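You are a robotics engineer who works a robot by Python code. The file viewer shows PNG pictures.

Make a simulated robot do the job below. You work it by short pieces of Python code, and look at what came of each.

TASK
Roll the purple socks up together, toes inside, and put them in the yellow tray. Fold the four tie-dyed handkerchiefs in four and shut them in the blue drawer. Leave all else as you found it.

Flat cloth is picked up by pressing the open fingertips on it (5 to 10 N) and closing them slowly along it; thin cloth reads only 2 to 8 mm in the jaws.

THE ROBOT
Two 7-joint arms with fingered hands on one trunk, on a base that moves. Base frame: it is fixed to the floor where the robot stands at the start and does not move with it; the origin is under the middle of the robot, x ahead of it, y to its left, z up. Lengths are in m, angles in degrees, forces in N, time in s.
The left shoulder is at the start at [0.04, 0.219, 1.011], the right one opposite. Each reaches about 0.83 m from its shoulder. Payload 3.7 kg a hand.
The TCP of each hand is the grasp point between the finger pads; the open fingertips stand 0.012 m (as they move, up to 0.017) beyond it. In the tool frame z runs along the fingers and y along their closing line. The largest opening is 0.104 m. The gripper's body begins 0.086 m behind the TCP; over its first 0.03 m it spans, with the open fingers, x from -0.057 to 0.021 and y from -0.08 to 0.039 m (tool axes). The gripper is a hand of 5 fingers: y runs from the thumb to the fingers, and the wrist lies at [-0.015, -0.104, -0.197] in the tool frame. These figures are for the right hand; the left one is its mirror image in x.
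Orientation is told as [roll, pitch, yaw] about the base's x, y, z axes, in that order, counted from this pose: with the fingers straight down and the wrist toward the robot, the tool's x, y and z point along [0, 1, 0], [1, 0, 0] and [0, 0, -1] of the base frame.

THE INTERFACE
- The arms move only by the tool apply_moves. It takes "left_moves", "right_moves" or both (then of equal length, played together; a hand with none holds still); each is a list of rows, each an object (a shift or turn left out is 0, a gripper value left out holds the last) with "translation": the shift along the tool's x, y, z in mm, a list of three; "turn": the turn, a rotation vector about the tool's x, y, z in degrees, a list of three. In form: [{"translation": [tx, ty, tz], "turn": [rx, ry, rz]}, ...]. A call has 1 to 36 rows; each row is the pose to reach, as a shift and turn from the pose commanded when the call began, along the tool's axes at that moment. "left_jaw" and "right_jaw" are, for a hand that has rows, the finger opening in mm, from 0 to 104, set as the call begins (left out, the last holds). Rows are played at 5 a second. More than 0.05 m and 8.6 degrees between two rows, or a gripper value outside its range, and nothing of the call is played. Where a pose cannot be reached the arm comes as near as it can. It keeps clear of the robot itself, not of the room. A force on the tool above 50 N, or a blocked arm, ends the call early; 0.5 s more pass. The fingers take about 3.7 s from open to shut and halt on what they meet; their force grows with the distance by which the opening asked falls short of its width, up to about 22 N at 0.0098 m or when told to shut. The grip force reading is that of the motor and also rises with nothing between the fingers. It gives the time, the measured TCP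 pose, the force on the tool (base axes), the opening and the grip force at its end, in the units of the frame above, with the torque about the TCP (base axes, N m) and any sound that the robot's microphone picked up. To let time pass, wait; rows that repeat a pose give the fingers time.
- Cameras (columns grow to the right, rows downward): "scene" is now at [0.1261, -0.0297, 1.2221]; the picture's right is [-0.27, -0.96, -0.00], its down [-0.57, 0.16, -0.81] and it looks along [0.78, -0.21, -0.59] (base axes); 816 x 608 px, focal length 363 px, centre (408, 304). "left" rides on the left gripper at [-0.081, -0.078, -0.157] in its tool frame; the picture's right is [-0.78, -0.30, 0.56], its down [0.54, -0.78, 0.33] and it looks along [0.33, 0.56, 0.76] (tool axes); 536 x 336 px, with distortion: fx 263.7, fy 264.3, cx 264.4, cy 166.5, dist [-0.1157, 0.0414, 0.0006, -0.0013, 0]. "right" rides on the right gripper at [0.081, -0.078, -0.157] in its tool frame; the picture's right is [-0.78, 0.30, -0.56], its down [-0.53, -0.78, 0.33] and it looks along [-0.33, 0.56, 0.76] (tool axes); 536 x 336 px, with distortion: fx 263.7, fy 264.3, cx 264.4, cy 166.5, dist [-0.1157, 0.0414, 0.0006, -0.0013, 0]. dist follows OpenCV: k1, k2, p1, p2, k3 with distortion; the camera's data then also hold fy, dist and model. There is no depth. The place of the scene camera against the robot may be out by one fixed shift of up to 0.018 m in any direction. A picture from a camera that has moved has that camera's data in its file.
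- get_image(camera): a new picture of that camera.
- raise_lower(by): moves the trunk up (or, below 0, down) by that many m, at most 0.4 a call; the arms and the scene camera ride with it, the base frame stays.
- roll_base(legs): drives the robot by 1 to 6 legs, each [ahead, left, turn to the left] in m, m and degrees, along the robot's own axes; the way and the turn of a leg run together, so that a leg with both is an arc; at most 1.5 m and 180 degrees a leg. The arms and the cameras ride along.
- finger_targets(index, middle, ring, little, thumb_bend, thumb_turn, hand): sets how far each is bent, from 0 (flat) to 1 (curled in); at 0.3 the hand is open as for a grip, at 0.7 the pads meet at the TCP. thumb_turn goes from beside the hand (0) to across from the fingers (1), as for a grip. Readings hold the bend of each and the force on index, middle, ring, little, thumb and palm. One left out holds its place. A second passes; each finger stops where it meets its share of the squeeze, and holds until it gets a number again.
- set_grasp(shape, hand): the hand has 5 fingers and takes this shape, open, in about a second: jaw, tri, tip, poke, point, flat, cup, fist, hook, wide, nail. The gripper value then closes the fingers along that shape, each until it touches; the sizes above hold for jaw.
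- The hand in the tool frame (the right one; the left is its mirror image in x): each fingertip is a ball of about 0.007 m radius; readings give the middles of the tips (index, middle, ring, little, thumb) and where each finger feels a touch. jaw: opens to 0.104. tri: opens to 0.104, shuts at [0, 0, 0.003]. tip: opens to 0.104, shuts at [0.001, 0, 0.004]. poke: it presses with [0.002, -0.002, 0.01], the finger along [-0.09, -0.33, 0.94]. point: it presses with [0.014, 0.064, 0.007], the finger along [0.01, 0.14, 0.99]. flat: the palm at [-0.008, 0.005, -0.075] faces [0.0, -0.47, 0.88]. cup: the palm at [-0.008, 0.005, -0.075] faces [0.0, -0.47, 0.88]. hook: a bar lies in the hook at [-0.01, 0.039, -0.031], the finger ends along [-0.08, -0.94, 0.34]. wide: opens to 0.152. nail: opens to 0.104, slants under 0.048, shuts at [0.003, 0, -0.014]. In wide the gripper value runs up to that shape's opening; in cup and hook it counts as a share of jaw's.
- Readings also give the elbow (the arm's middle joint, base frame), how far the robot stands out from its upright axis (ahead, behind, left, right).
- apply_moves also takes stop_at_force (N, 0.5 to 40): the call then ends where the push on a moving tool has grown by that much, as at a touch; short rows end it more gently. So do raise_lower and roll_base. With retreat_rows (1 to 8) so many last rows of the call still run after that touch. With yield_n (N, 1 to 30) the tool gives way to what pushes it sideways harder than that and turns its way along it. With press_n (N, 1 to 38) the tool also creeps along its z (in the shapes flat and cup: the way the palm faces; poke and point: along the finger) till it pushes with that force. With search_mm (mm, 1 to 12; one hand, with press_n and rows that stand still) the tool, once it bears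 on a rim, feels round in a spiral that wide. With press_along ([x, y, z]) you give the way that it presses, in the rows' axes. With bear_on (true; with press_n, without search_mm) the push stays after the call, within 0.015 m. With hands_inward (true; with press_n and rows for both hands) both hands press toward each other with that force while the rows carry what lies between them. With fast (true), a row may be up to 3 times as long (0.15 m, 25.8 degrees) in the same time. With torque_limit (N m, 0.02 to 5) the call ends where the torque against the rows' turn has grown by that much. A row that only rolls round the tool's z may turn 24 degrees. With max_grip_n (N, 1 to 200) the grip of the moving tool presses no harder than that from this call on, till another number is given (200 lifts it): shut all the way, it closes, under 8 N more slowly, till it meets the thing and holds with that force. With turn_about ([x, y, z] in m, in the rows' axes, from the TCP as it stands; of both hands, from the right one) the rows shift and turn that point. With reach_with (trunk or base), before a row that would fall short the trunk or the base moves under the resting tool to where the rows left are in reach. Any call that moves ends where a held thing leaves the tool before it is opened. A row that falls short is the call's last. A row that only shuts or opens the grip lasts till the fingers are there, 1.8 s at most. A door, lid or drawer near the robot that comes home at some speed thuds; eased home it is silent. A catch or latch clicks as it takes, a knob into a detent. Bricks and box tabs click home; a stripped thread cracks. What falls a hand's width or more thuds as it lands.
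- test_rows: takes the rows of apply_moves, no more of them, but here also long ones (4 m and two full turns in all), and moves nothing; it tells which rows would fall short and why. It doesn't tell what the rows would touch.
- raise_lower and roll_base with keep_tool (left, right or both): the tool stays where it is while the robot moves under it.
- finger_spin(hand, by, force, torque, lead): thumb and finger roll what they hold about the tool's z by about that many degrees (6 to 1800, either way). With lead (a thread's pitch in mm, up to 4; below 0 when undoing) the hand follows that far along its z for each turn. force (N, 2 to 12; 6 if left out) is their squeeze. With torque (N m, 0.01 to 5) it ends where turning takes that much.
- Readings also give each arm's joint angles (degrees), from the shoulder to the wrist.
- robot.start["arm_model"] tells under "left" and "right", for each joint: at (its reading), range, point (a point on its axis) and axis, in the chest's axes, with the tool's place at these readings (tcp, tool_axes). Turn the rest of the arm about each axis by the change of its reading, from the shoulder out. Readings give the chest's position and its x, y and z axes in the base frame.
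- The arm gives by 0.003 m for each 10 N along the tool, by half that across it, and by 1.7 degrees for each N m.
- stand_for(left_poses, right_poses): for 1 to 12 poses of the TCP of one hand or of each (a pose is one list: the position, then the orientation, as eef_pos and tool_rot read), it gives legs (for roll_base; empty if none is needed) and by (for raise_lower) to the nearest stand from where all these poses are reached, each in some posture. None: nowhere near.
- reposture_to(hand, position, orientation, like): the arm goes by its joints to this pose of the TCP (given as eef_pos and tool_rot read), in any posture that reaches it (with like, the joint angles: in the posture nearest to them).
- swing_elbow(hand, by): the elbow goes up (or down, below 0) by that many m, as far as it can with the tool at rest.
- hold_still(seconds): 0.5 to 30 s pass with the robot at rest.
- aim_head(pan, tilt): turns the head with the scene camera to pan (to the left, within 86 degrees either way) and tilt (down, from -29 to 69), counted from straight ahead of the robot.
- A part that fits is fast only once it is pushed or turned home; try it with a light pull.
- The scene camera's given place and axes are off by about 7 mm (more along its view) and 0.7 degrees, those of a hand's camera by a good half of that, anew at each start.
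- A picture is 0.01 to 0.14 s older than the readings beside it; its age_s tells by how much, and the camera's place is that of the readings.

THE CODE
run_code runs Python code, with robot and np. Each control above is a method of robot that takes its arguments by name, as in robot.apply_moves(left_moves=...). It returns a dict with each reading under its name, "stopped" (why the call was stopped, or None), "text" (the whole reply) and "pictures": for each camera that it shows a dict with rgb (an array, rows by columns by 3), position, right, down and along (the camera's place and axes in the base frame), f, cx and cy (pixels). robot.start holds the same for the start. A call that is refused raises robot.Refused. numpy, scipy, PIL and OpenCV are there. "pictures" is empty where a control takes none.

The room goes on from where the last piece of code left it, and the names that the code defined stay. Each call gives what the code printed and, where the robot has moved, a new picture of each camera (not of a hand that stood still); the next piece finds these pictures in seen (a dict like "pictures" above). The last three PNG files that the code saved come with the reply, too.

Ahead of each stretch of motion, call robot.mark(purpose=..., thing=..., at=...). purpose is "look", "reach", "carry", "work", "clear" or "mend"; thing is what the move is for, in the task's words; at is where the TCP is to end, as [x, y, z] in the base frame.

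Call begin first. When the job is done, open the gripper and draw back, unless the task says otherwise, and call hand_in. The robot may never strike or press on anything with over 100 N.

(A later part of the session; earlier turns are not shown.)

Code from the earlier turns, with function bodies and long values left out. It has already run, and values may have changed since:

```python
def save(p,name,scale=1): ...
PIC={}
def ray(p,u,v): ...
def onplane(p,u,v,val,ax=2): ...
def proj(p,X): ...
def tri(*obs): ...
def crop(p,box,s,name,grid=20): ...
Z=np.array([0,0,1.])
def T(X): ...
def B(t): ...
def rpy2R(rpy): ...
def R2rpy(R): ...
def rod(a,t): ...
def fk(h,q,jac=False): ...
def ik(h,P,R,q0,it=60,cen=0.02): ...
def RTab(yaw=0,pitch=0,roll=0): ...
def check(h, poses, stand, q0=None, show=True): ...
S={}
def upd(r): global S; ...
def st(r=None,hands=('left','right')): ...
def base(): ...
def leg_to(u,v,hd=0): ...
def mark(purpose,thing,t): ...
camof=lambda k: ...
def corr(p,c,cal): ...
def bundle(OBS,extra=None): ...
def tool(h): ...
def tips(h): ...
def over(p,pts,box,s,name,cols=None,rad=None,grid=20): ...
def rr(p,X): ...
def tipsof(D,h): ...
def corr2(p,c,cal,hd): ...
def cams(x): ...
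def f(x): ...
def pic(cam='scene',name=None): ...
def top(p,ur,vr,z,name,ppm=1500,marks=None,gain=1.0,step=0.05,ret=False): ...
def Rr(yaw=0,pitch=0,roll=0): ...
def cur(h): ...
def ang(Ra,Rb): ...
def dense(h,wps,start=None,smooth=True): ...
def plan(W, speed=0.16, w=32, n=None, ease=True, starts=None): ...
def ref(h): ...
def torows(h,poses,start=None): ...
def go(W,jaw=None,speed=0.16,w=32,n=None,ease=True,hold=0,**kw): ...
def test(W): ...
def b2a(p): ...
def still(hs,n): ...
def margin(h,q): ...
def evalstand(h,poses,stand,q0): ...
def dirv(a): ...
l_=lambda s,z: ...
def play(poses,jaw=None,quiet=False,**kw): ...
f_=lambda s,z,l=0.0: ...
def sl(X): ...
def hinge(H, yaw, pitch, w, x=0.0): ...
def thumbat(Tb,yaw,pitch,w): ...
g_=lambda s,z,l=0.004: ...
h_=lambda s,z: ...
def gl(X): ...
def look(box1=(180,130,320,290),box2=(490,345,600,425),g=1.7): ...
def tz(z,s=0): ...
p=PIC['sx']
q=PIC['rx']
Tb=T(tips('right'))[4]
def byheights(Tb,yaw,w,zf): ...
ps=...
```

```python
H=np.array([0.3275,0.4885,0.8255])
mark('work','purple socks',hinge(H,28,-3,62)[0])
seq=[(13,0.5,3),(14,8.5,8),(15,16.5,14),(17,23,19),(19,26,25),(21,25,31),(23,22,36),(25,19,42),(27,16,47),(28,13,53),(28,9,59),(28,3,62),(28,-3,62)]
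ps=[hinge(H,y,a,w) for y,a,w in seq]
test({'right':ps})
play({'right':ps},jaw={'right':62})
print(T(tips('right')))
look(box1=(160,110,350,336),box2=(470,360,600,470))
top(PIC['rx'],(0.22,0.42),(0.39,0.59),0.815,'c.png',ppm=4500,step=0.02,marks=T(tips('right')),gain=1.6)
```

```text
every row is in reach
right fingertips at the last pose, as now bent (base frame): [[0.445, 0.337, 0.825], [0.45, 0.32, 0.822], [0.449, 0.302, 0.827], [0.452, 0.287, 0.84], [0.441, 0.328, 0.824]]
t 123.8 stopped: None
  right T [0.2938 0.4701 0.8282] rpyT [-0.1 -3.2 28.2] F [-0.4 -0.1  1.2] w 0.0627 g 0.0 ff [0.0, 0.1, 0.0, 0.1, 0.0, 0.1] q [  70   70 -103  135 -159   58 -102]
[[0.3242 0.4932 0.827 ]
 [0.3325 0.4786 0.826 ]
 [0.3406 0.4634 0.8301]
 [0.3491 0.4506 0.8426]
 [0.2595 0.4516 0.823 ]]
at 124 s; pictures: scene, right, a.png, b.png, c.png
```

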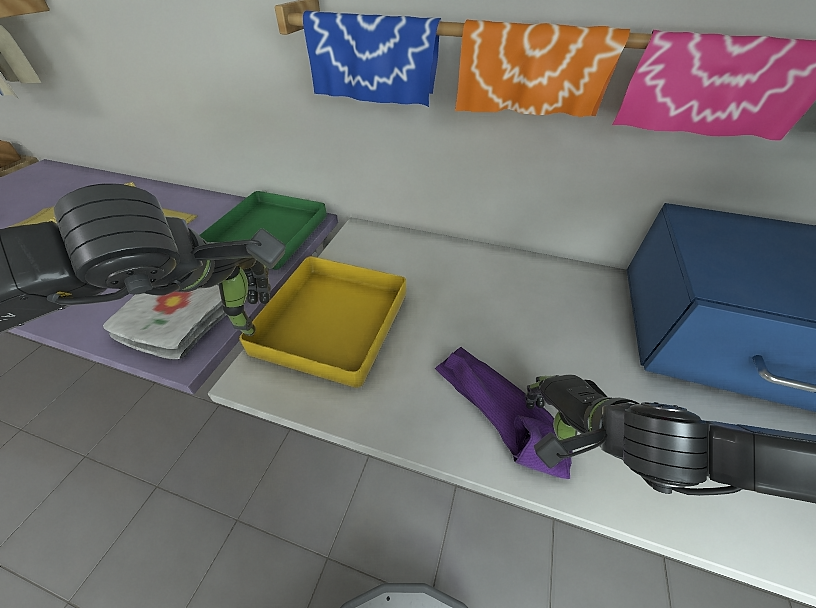

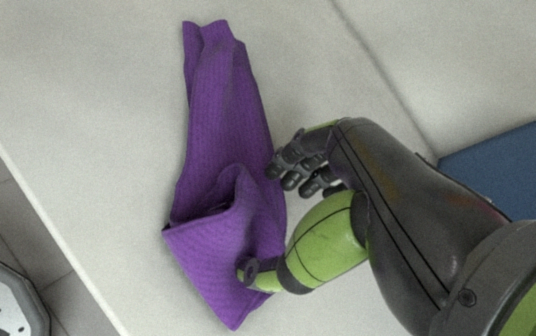

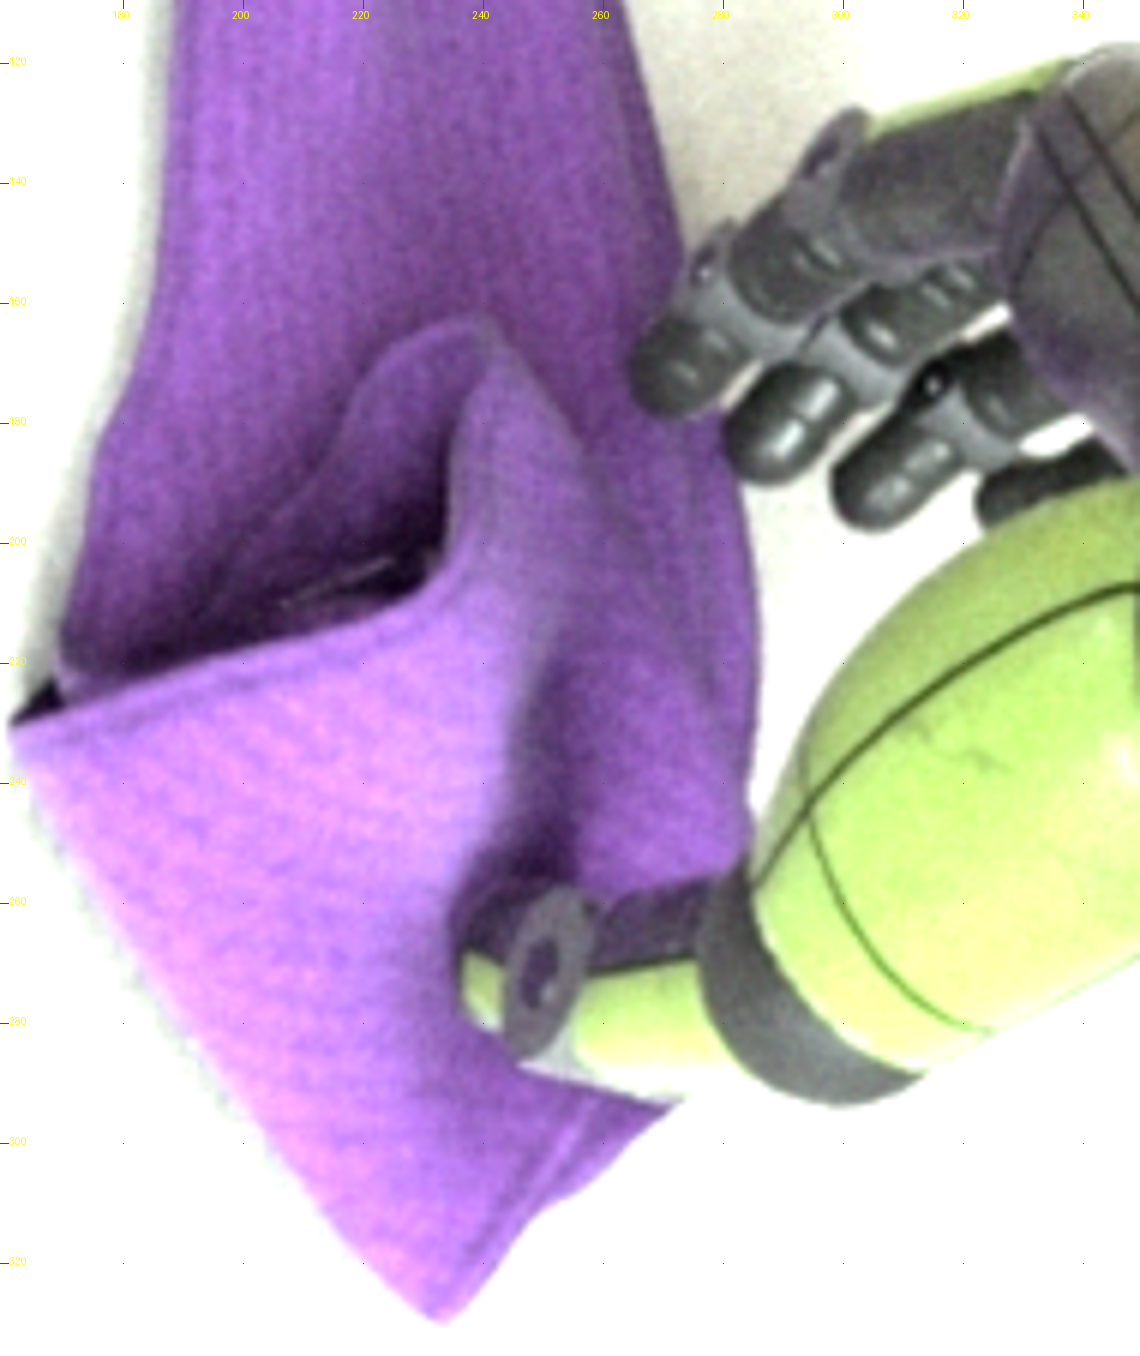

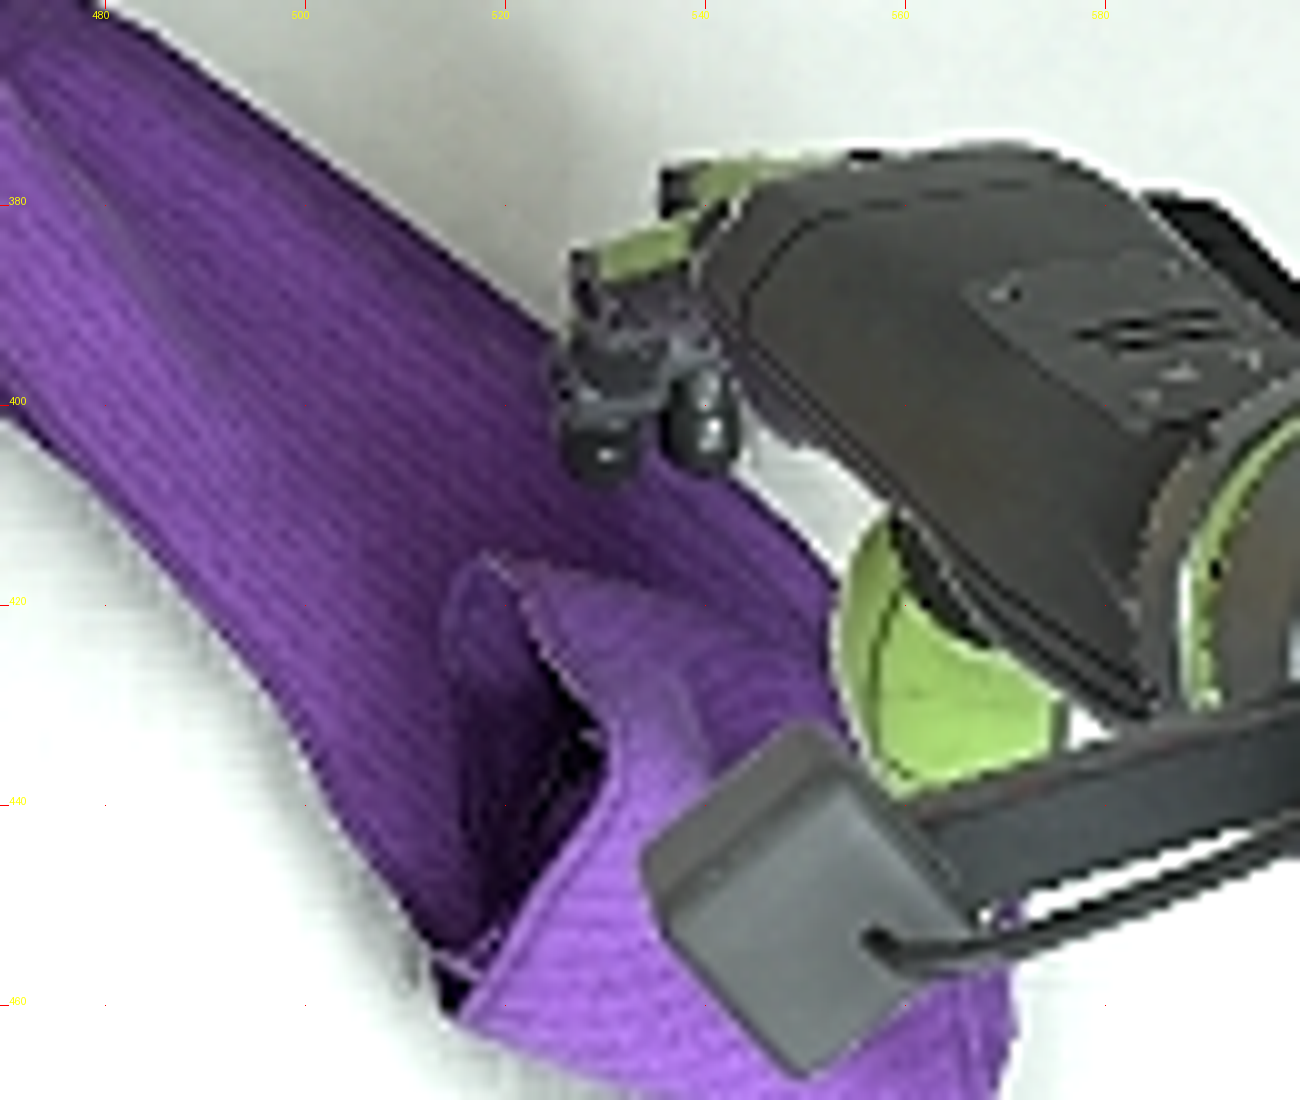

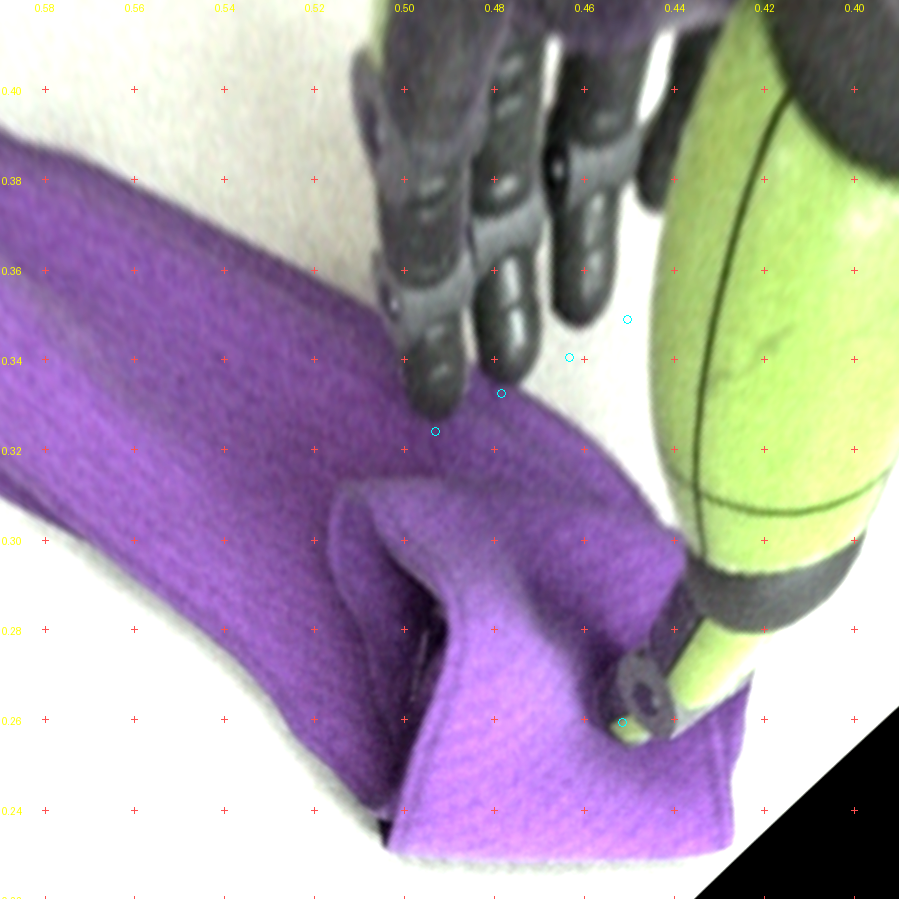

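```python
P,R=ref('right')
mark('reach','purple socks',(0.275,0.472,0.862))
go({'right':[(P+Z*0.026,Rr(26,0))]},speed=0.04,quiet=True)
go({'right':[((0.275,0.472,0.865),Rr(12,3))]},jaw={'right':94},n=6)
look(box1=(130,110,350,336),box2=(470,370,600,490))
top(PIC['rx'],(0.2,0.42),(0.39,0.61),0.815,'c.png',ppm=4500,step=0.02,marks=T(tips('right')),gain=1.6)
```

```text
t 126.8 stopped: None
  right T [0.2748 0.4713 0.8646] rpyT [ 0.2  2.9 12.4] F [ 0.3  0.1 -0.1] w 0.0942 g 0.0 ff [0.1, 0.0, 0.1, 0.0, 0.1, 0.1] q [  77   65 -100  140 -145   78  -90]
at 127 s; pictures: scene, right, a.png, b.png, c.png
```

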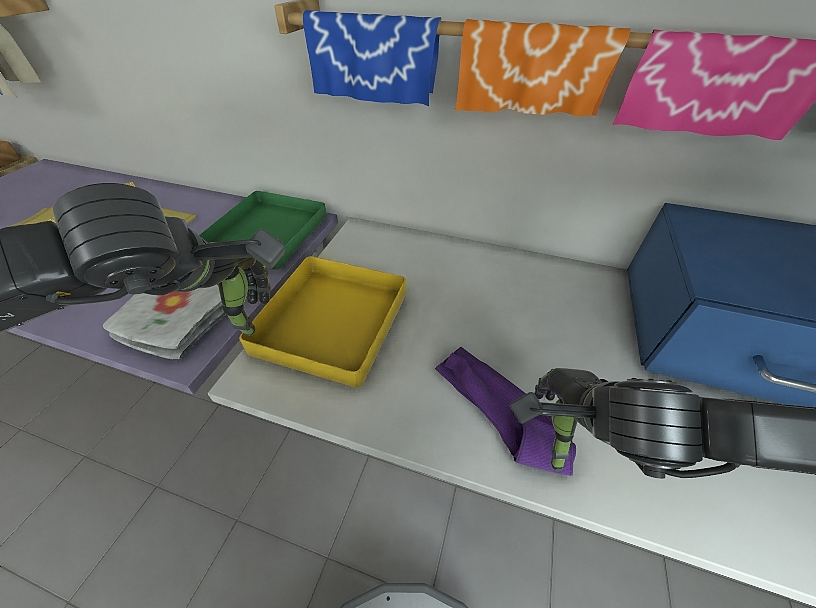

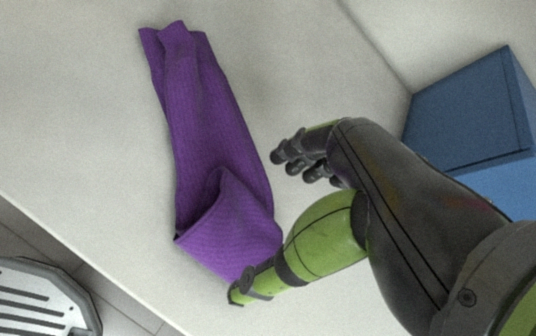

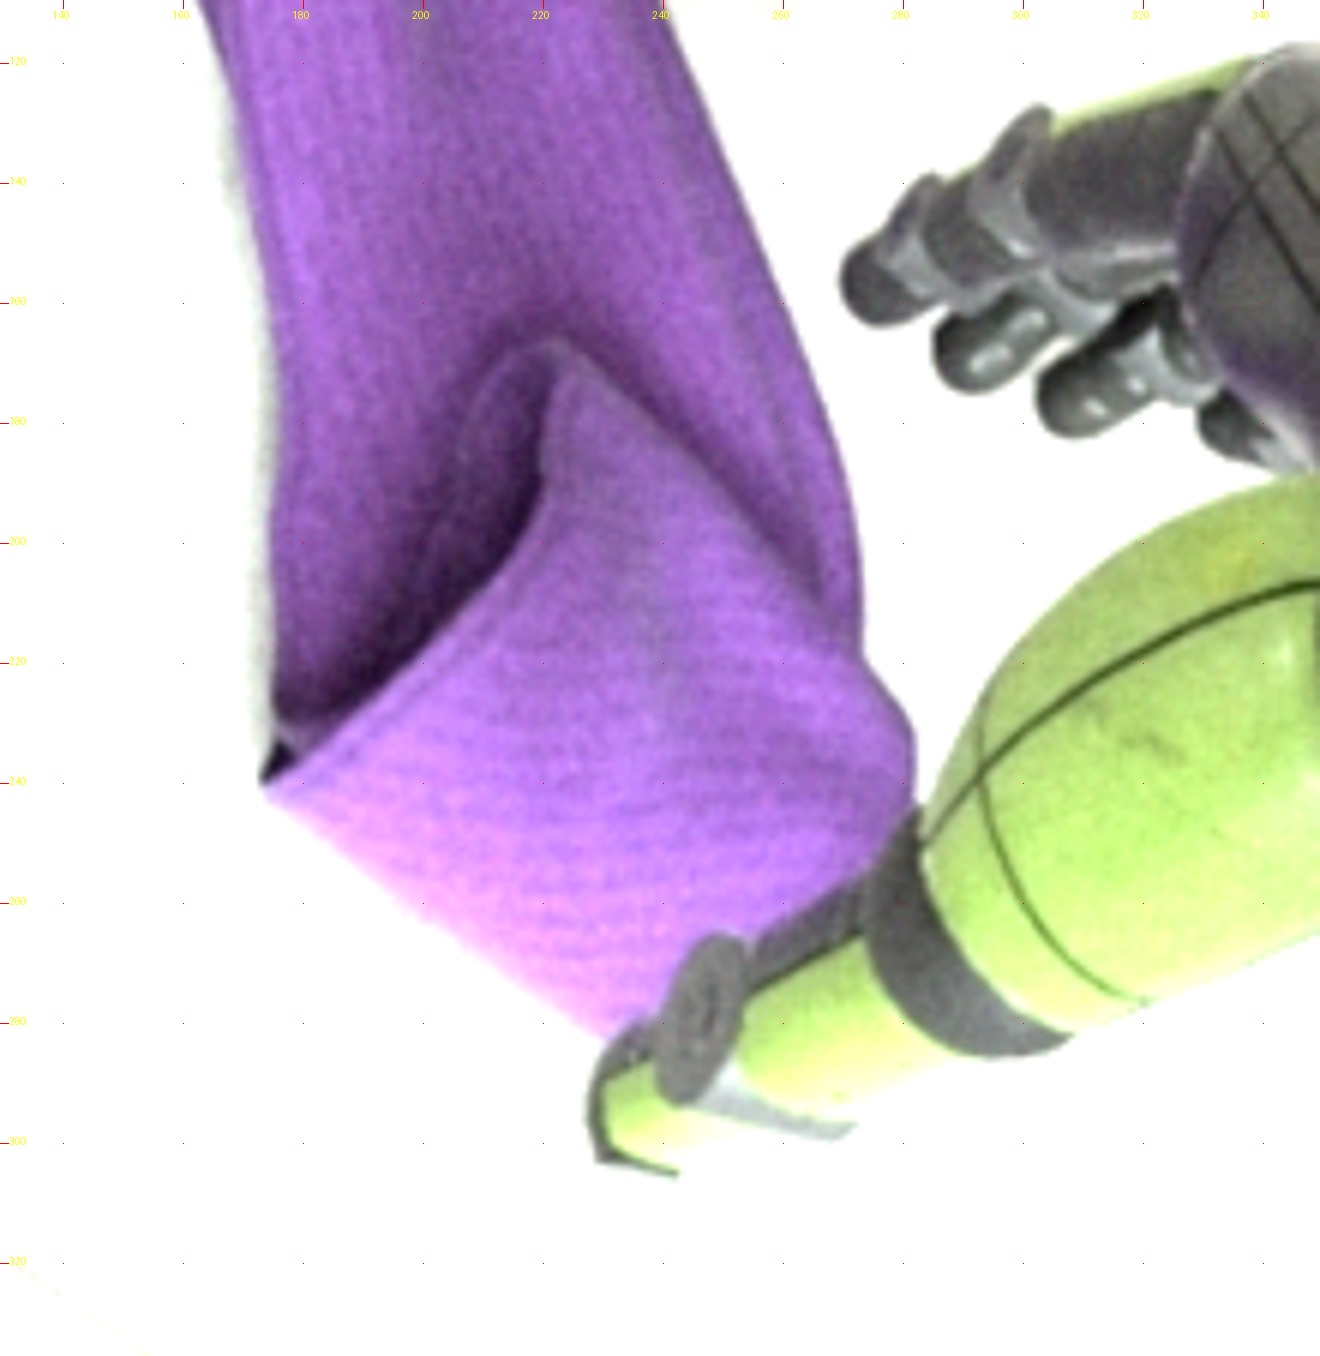

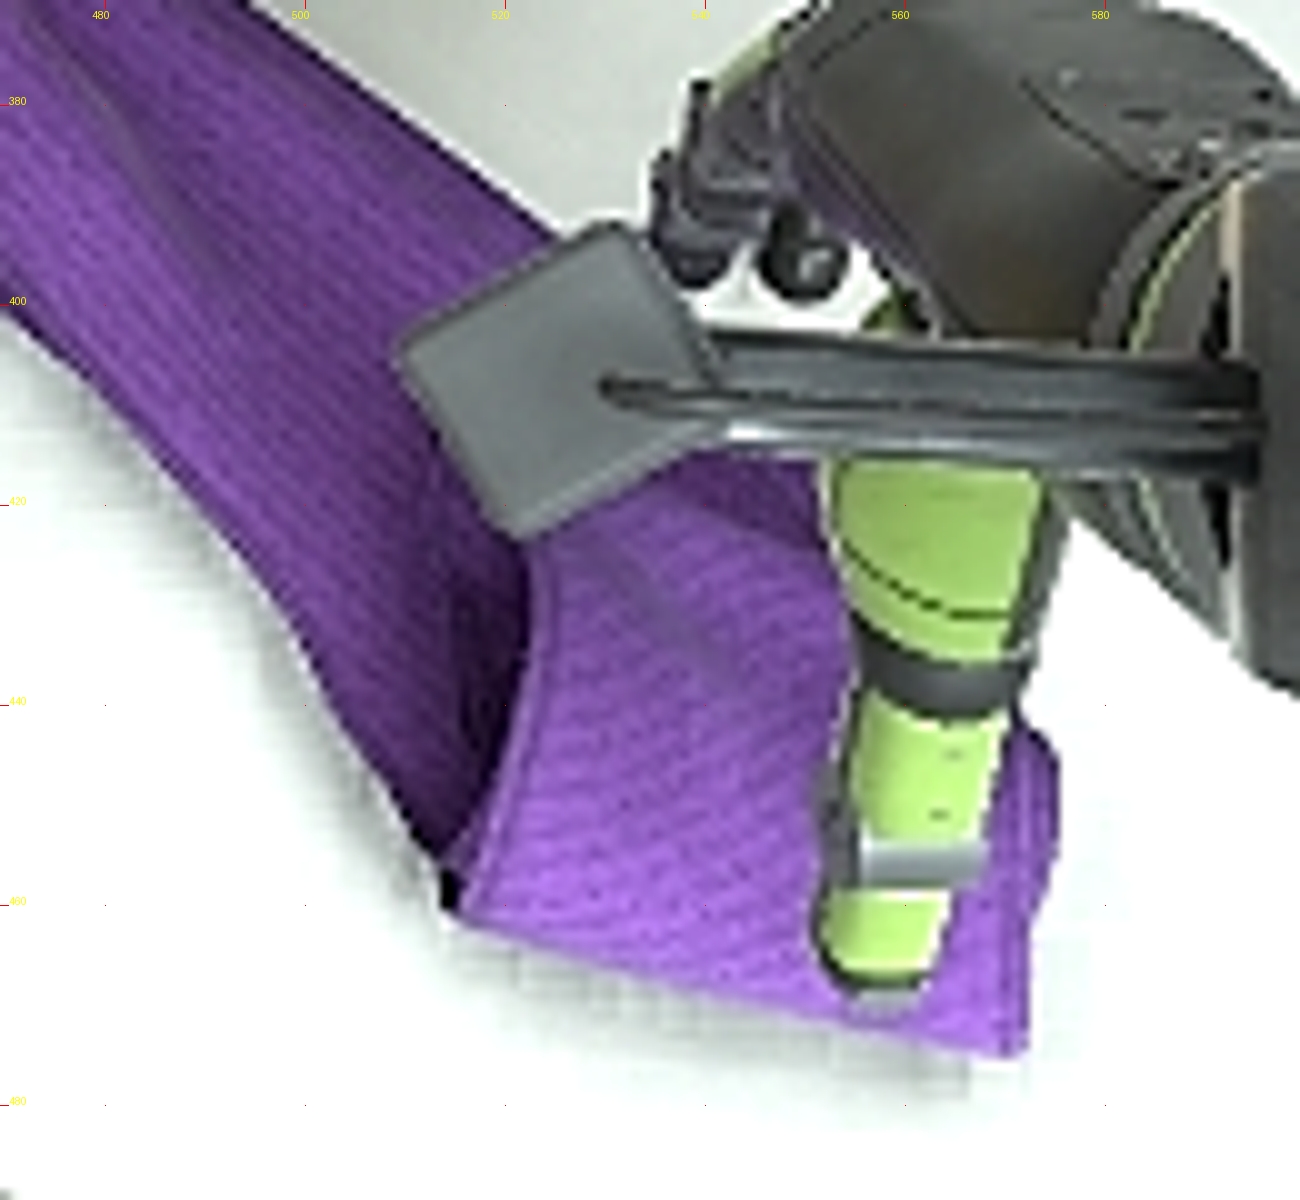

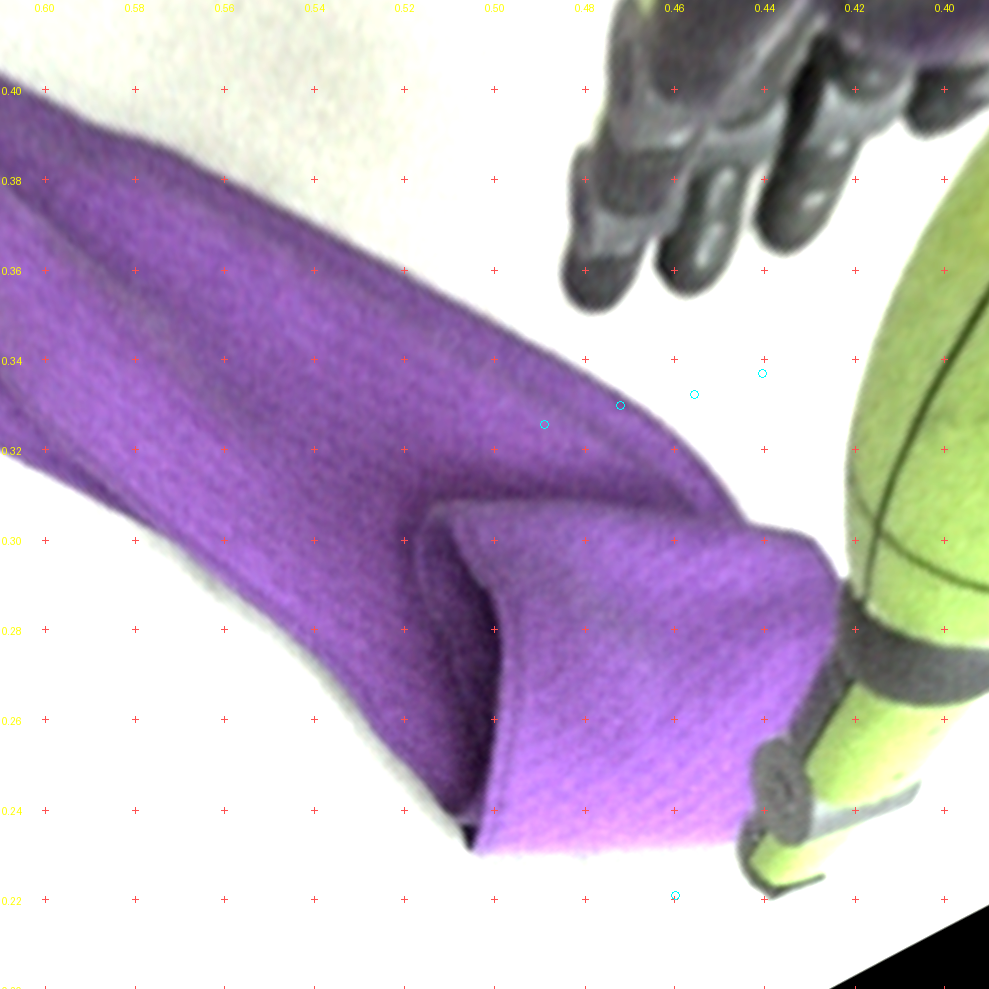

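```python
Tb=np.array([0.2195,0.464,0.8145]);YW=9
mark('reach','purple socks',byheights(Tb,YW,92,0.819)[0])
W={'right':[byheights(Tb,YW,92,0.819)]};test(W)
go(W,speed=0.05)
print(T(tips('right')))
mark('work','purple socks',byheights(Tb,YW,40,0.819)[0])
ps=[byheights(Tb+Z*0.0003*i,YW,max(42,94-5.6*(i+1)),0.8192) for i in range(10)]
play({'right':ps},jaw={'right':42})
print(T(tips('right')))
look(box1=(150,110,350,336),box2=(470,380,600,490))
```

```text
every row is in reach
right fingertips at the last pose, as now bent (base frame): [[0.48, 0.334, 0.82], [0.477, 0.317, 0.82], [0.473, 0.301, 0.824], [0.469, 0.286, 0.841], [0.373, 0.351, 0.814]]
t 128.4 stopped: None
  right T [0.2728 0.4719 0.8203] rpyT [ 0.2 -3.4  9.2] F [-0.3 -0.1  0. ] w 0.0942 g 0.1 ff [0.0, 0.0, 0.0, 0.0, 0.0, 0.1] q [  82   58 -122  139 -164   78  -71]
[[0.325  0.4869 0.8201]
 [0.3282 0.4697 0.8202]
 [0.3294 0.453  0.8233]
 [0.3314 0.4375 0.8405]
 [0.2189 0.4635 0.8139]]
  >> ['right hand out of reach, approached as far as the arm can: row 9 (row 9: joint 3, 4, 5 at its end (1 is at the shoulder); short by 0.004 m and 1.0 degrees)']
t 130.7 stopped: None
  right T [0.252 0.47  0.823] rpyT [-0.5 -3.4  8.8] F [ 0.2  0.1 -0.1] w 0.0261 g 0.7 ff [0.0, 0.0, 0.0, 0.1, 0.0, 0.0] q [ 101   44 -146  142 -164   79  -50]
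[[0.2693 0.4786 0.8208]
 [0.2721 0.4619 0.8213]
 [0.2701 0.4442 0.8233]
 [0.2726 0.4305 0.8365]
 [0.2309 0.4666 0.8184]]
at 131 s; pictures: scene, right, a.png, b.png
```

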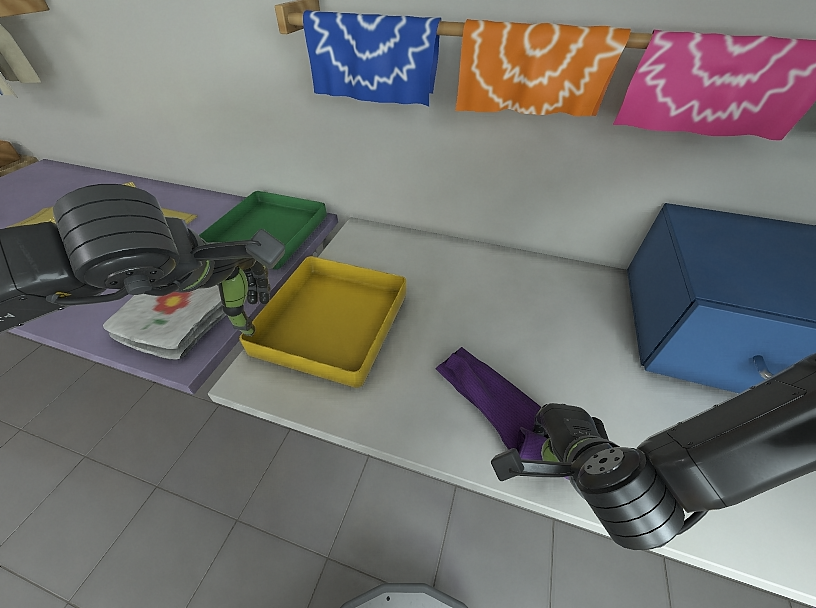

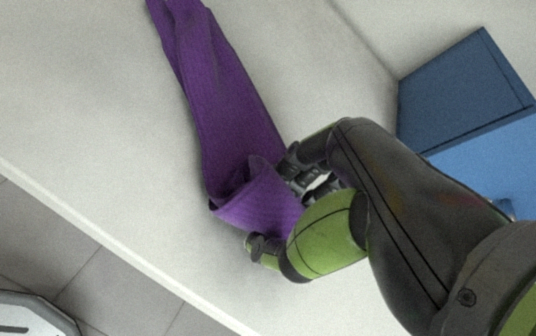

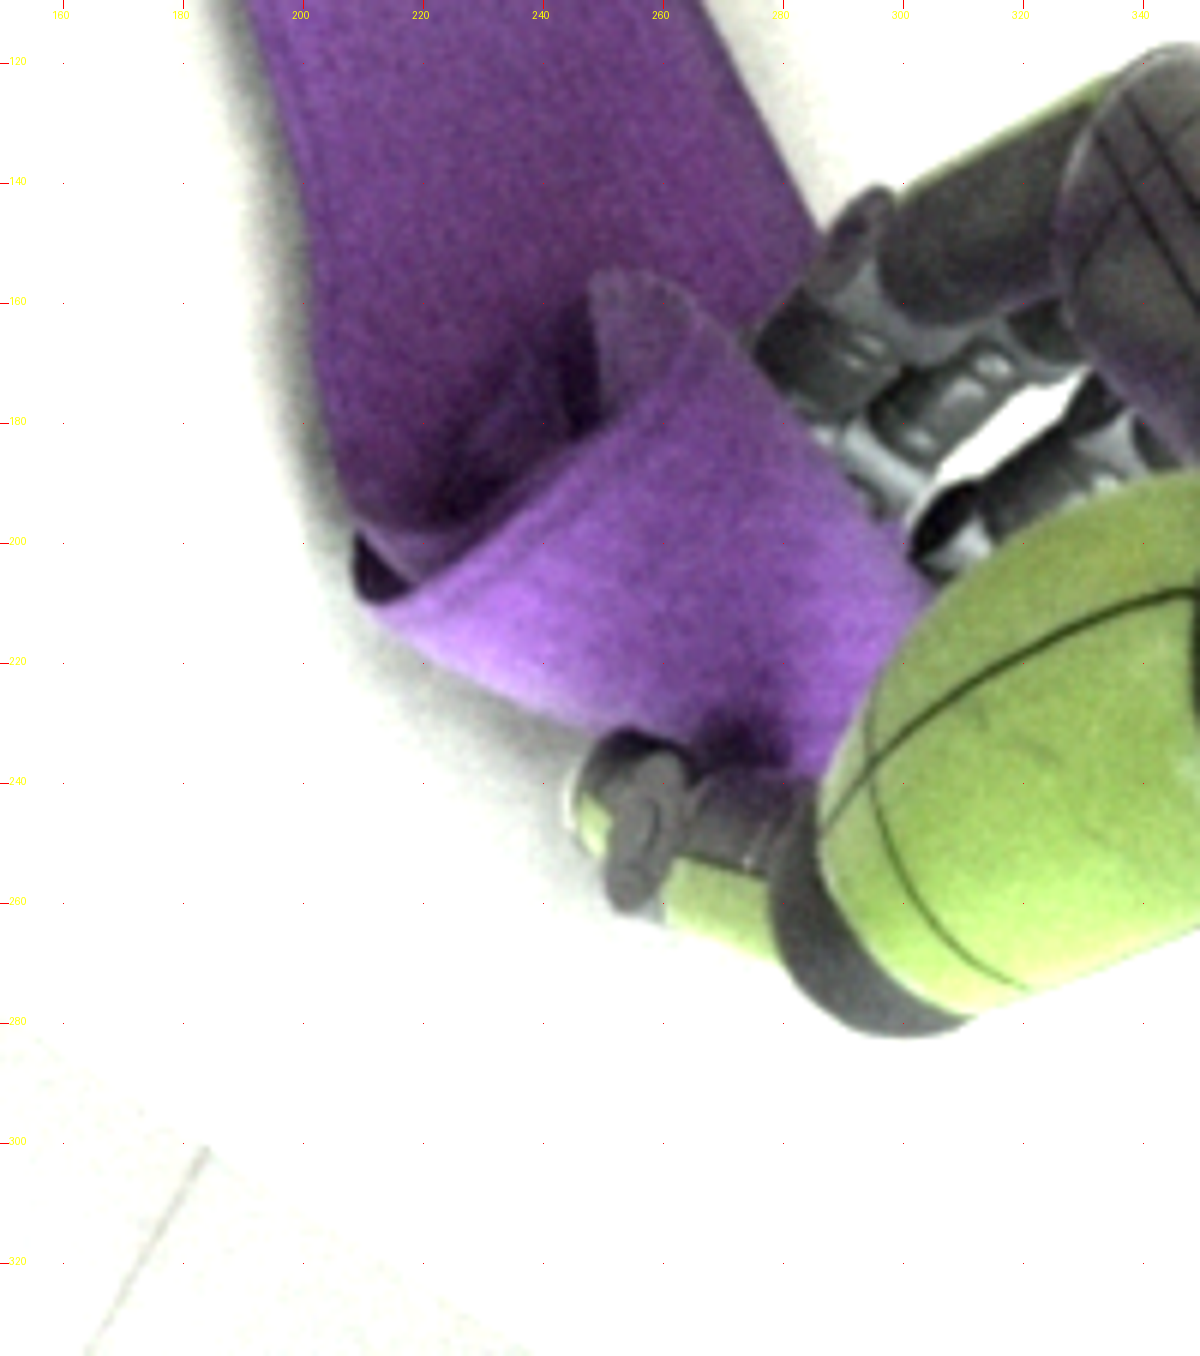

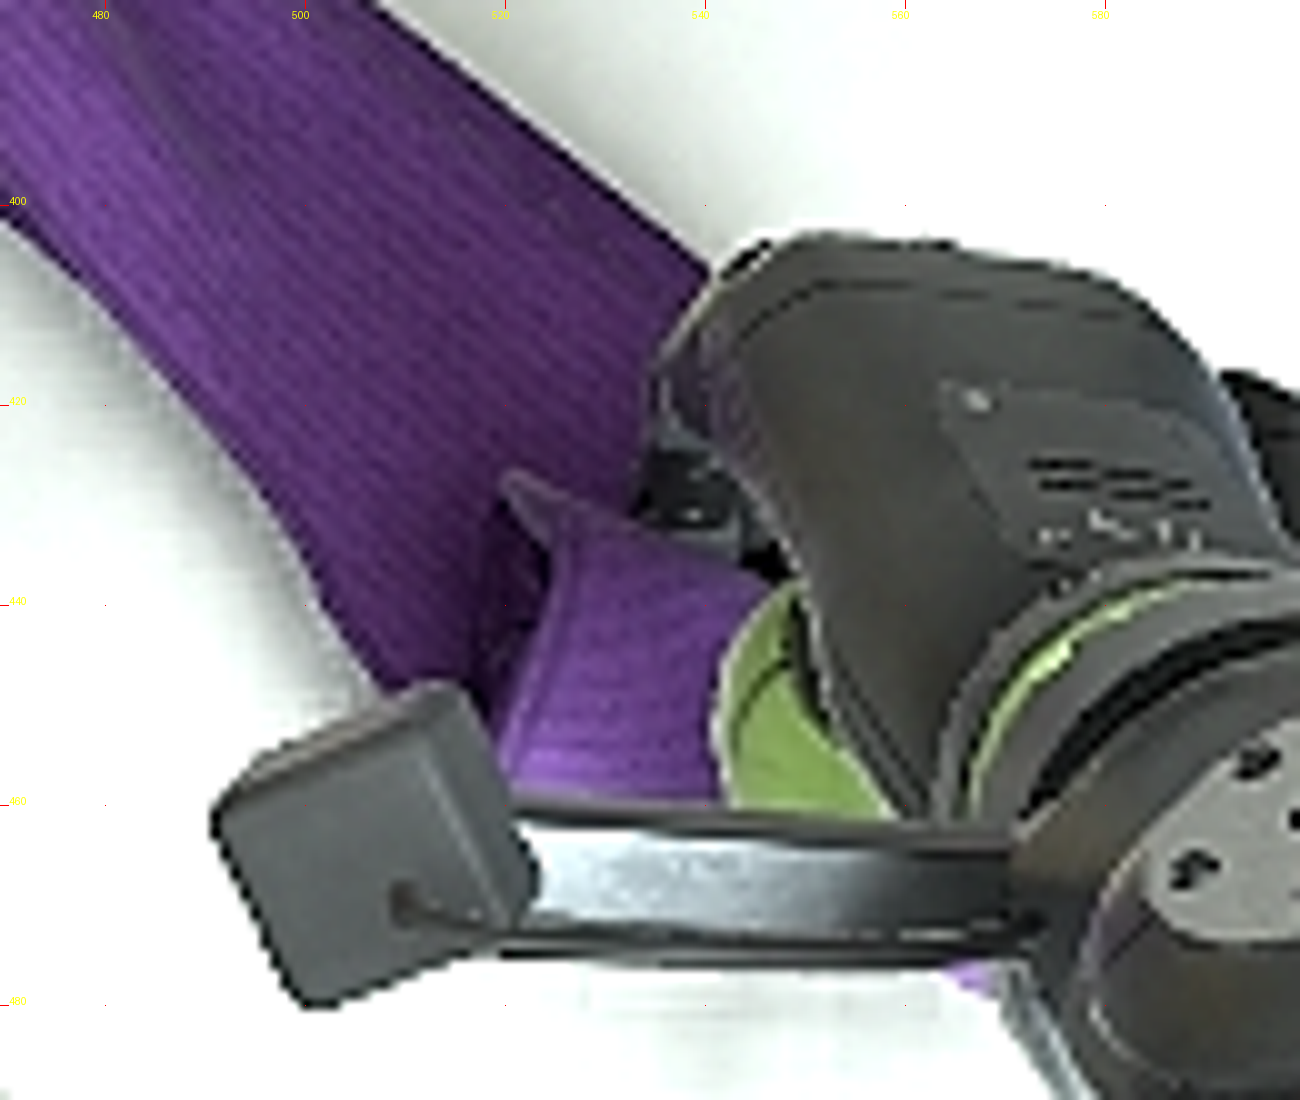

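```python
mark('work','purple socks',cur('right')[0])
r=robot.roll_base(legs=[leg_to(-0.21,0.57,14)],keep_tool='right');st(r,('right',));print(base(),T(S['right_elbow']))
CMD={}
look(box1=(150,110,350,336),box2=(430,340,600,490))
```

```text
t 132.6 stopped: None
  right T [0.2509 0.4702 0.8238] rpyT [-0.6 -3.4  8.7] F [-0.4 -0.1 -0.1] w 0.026 g 0.4 ff [0.1, 0.0, 0.0, 0.0, 0.1, 0.0] q [ 106   42 -145  128 -157   61  -59]
(array([-0.2115,  0.5636]), 14.2, 1.1603) [0.1599 0.2243 1.2141]
at 133 s; pictures: scene, left, a.png, b.png
```

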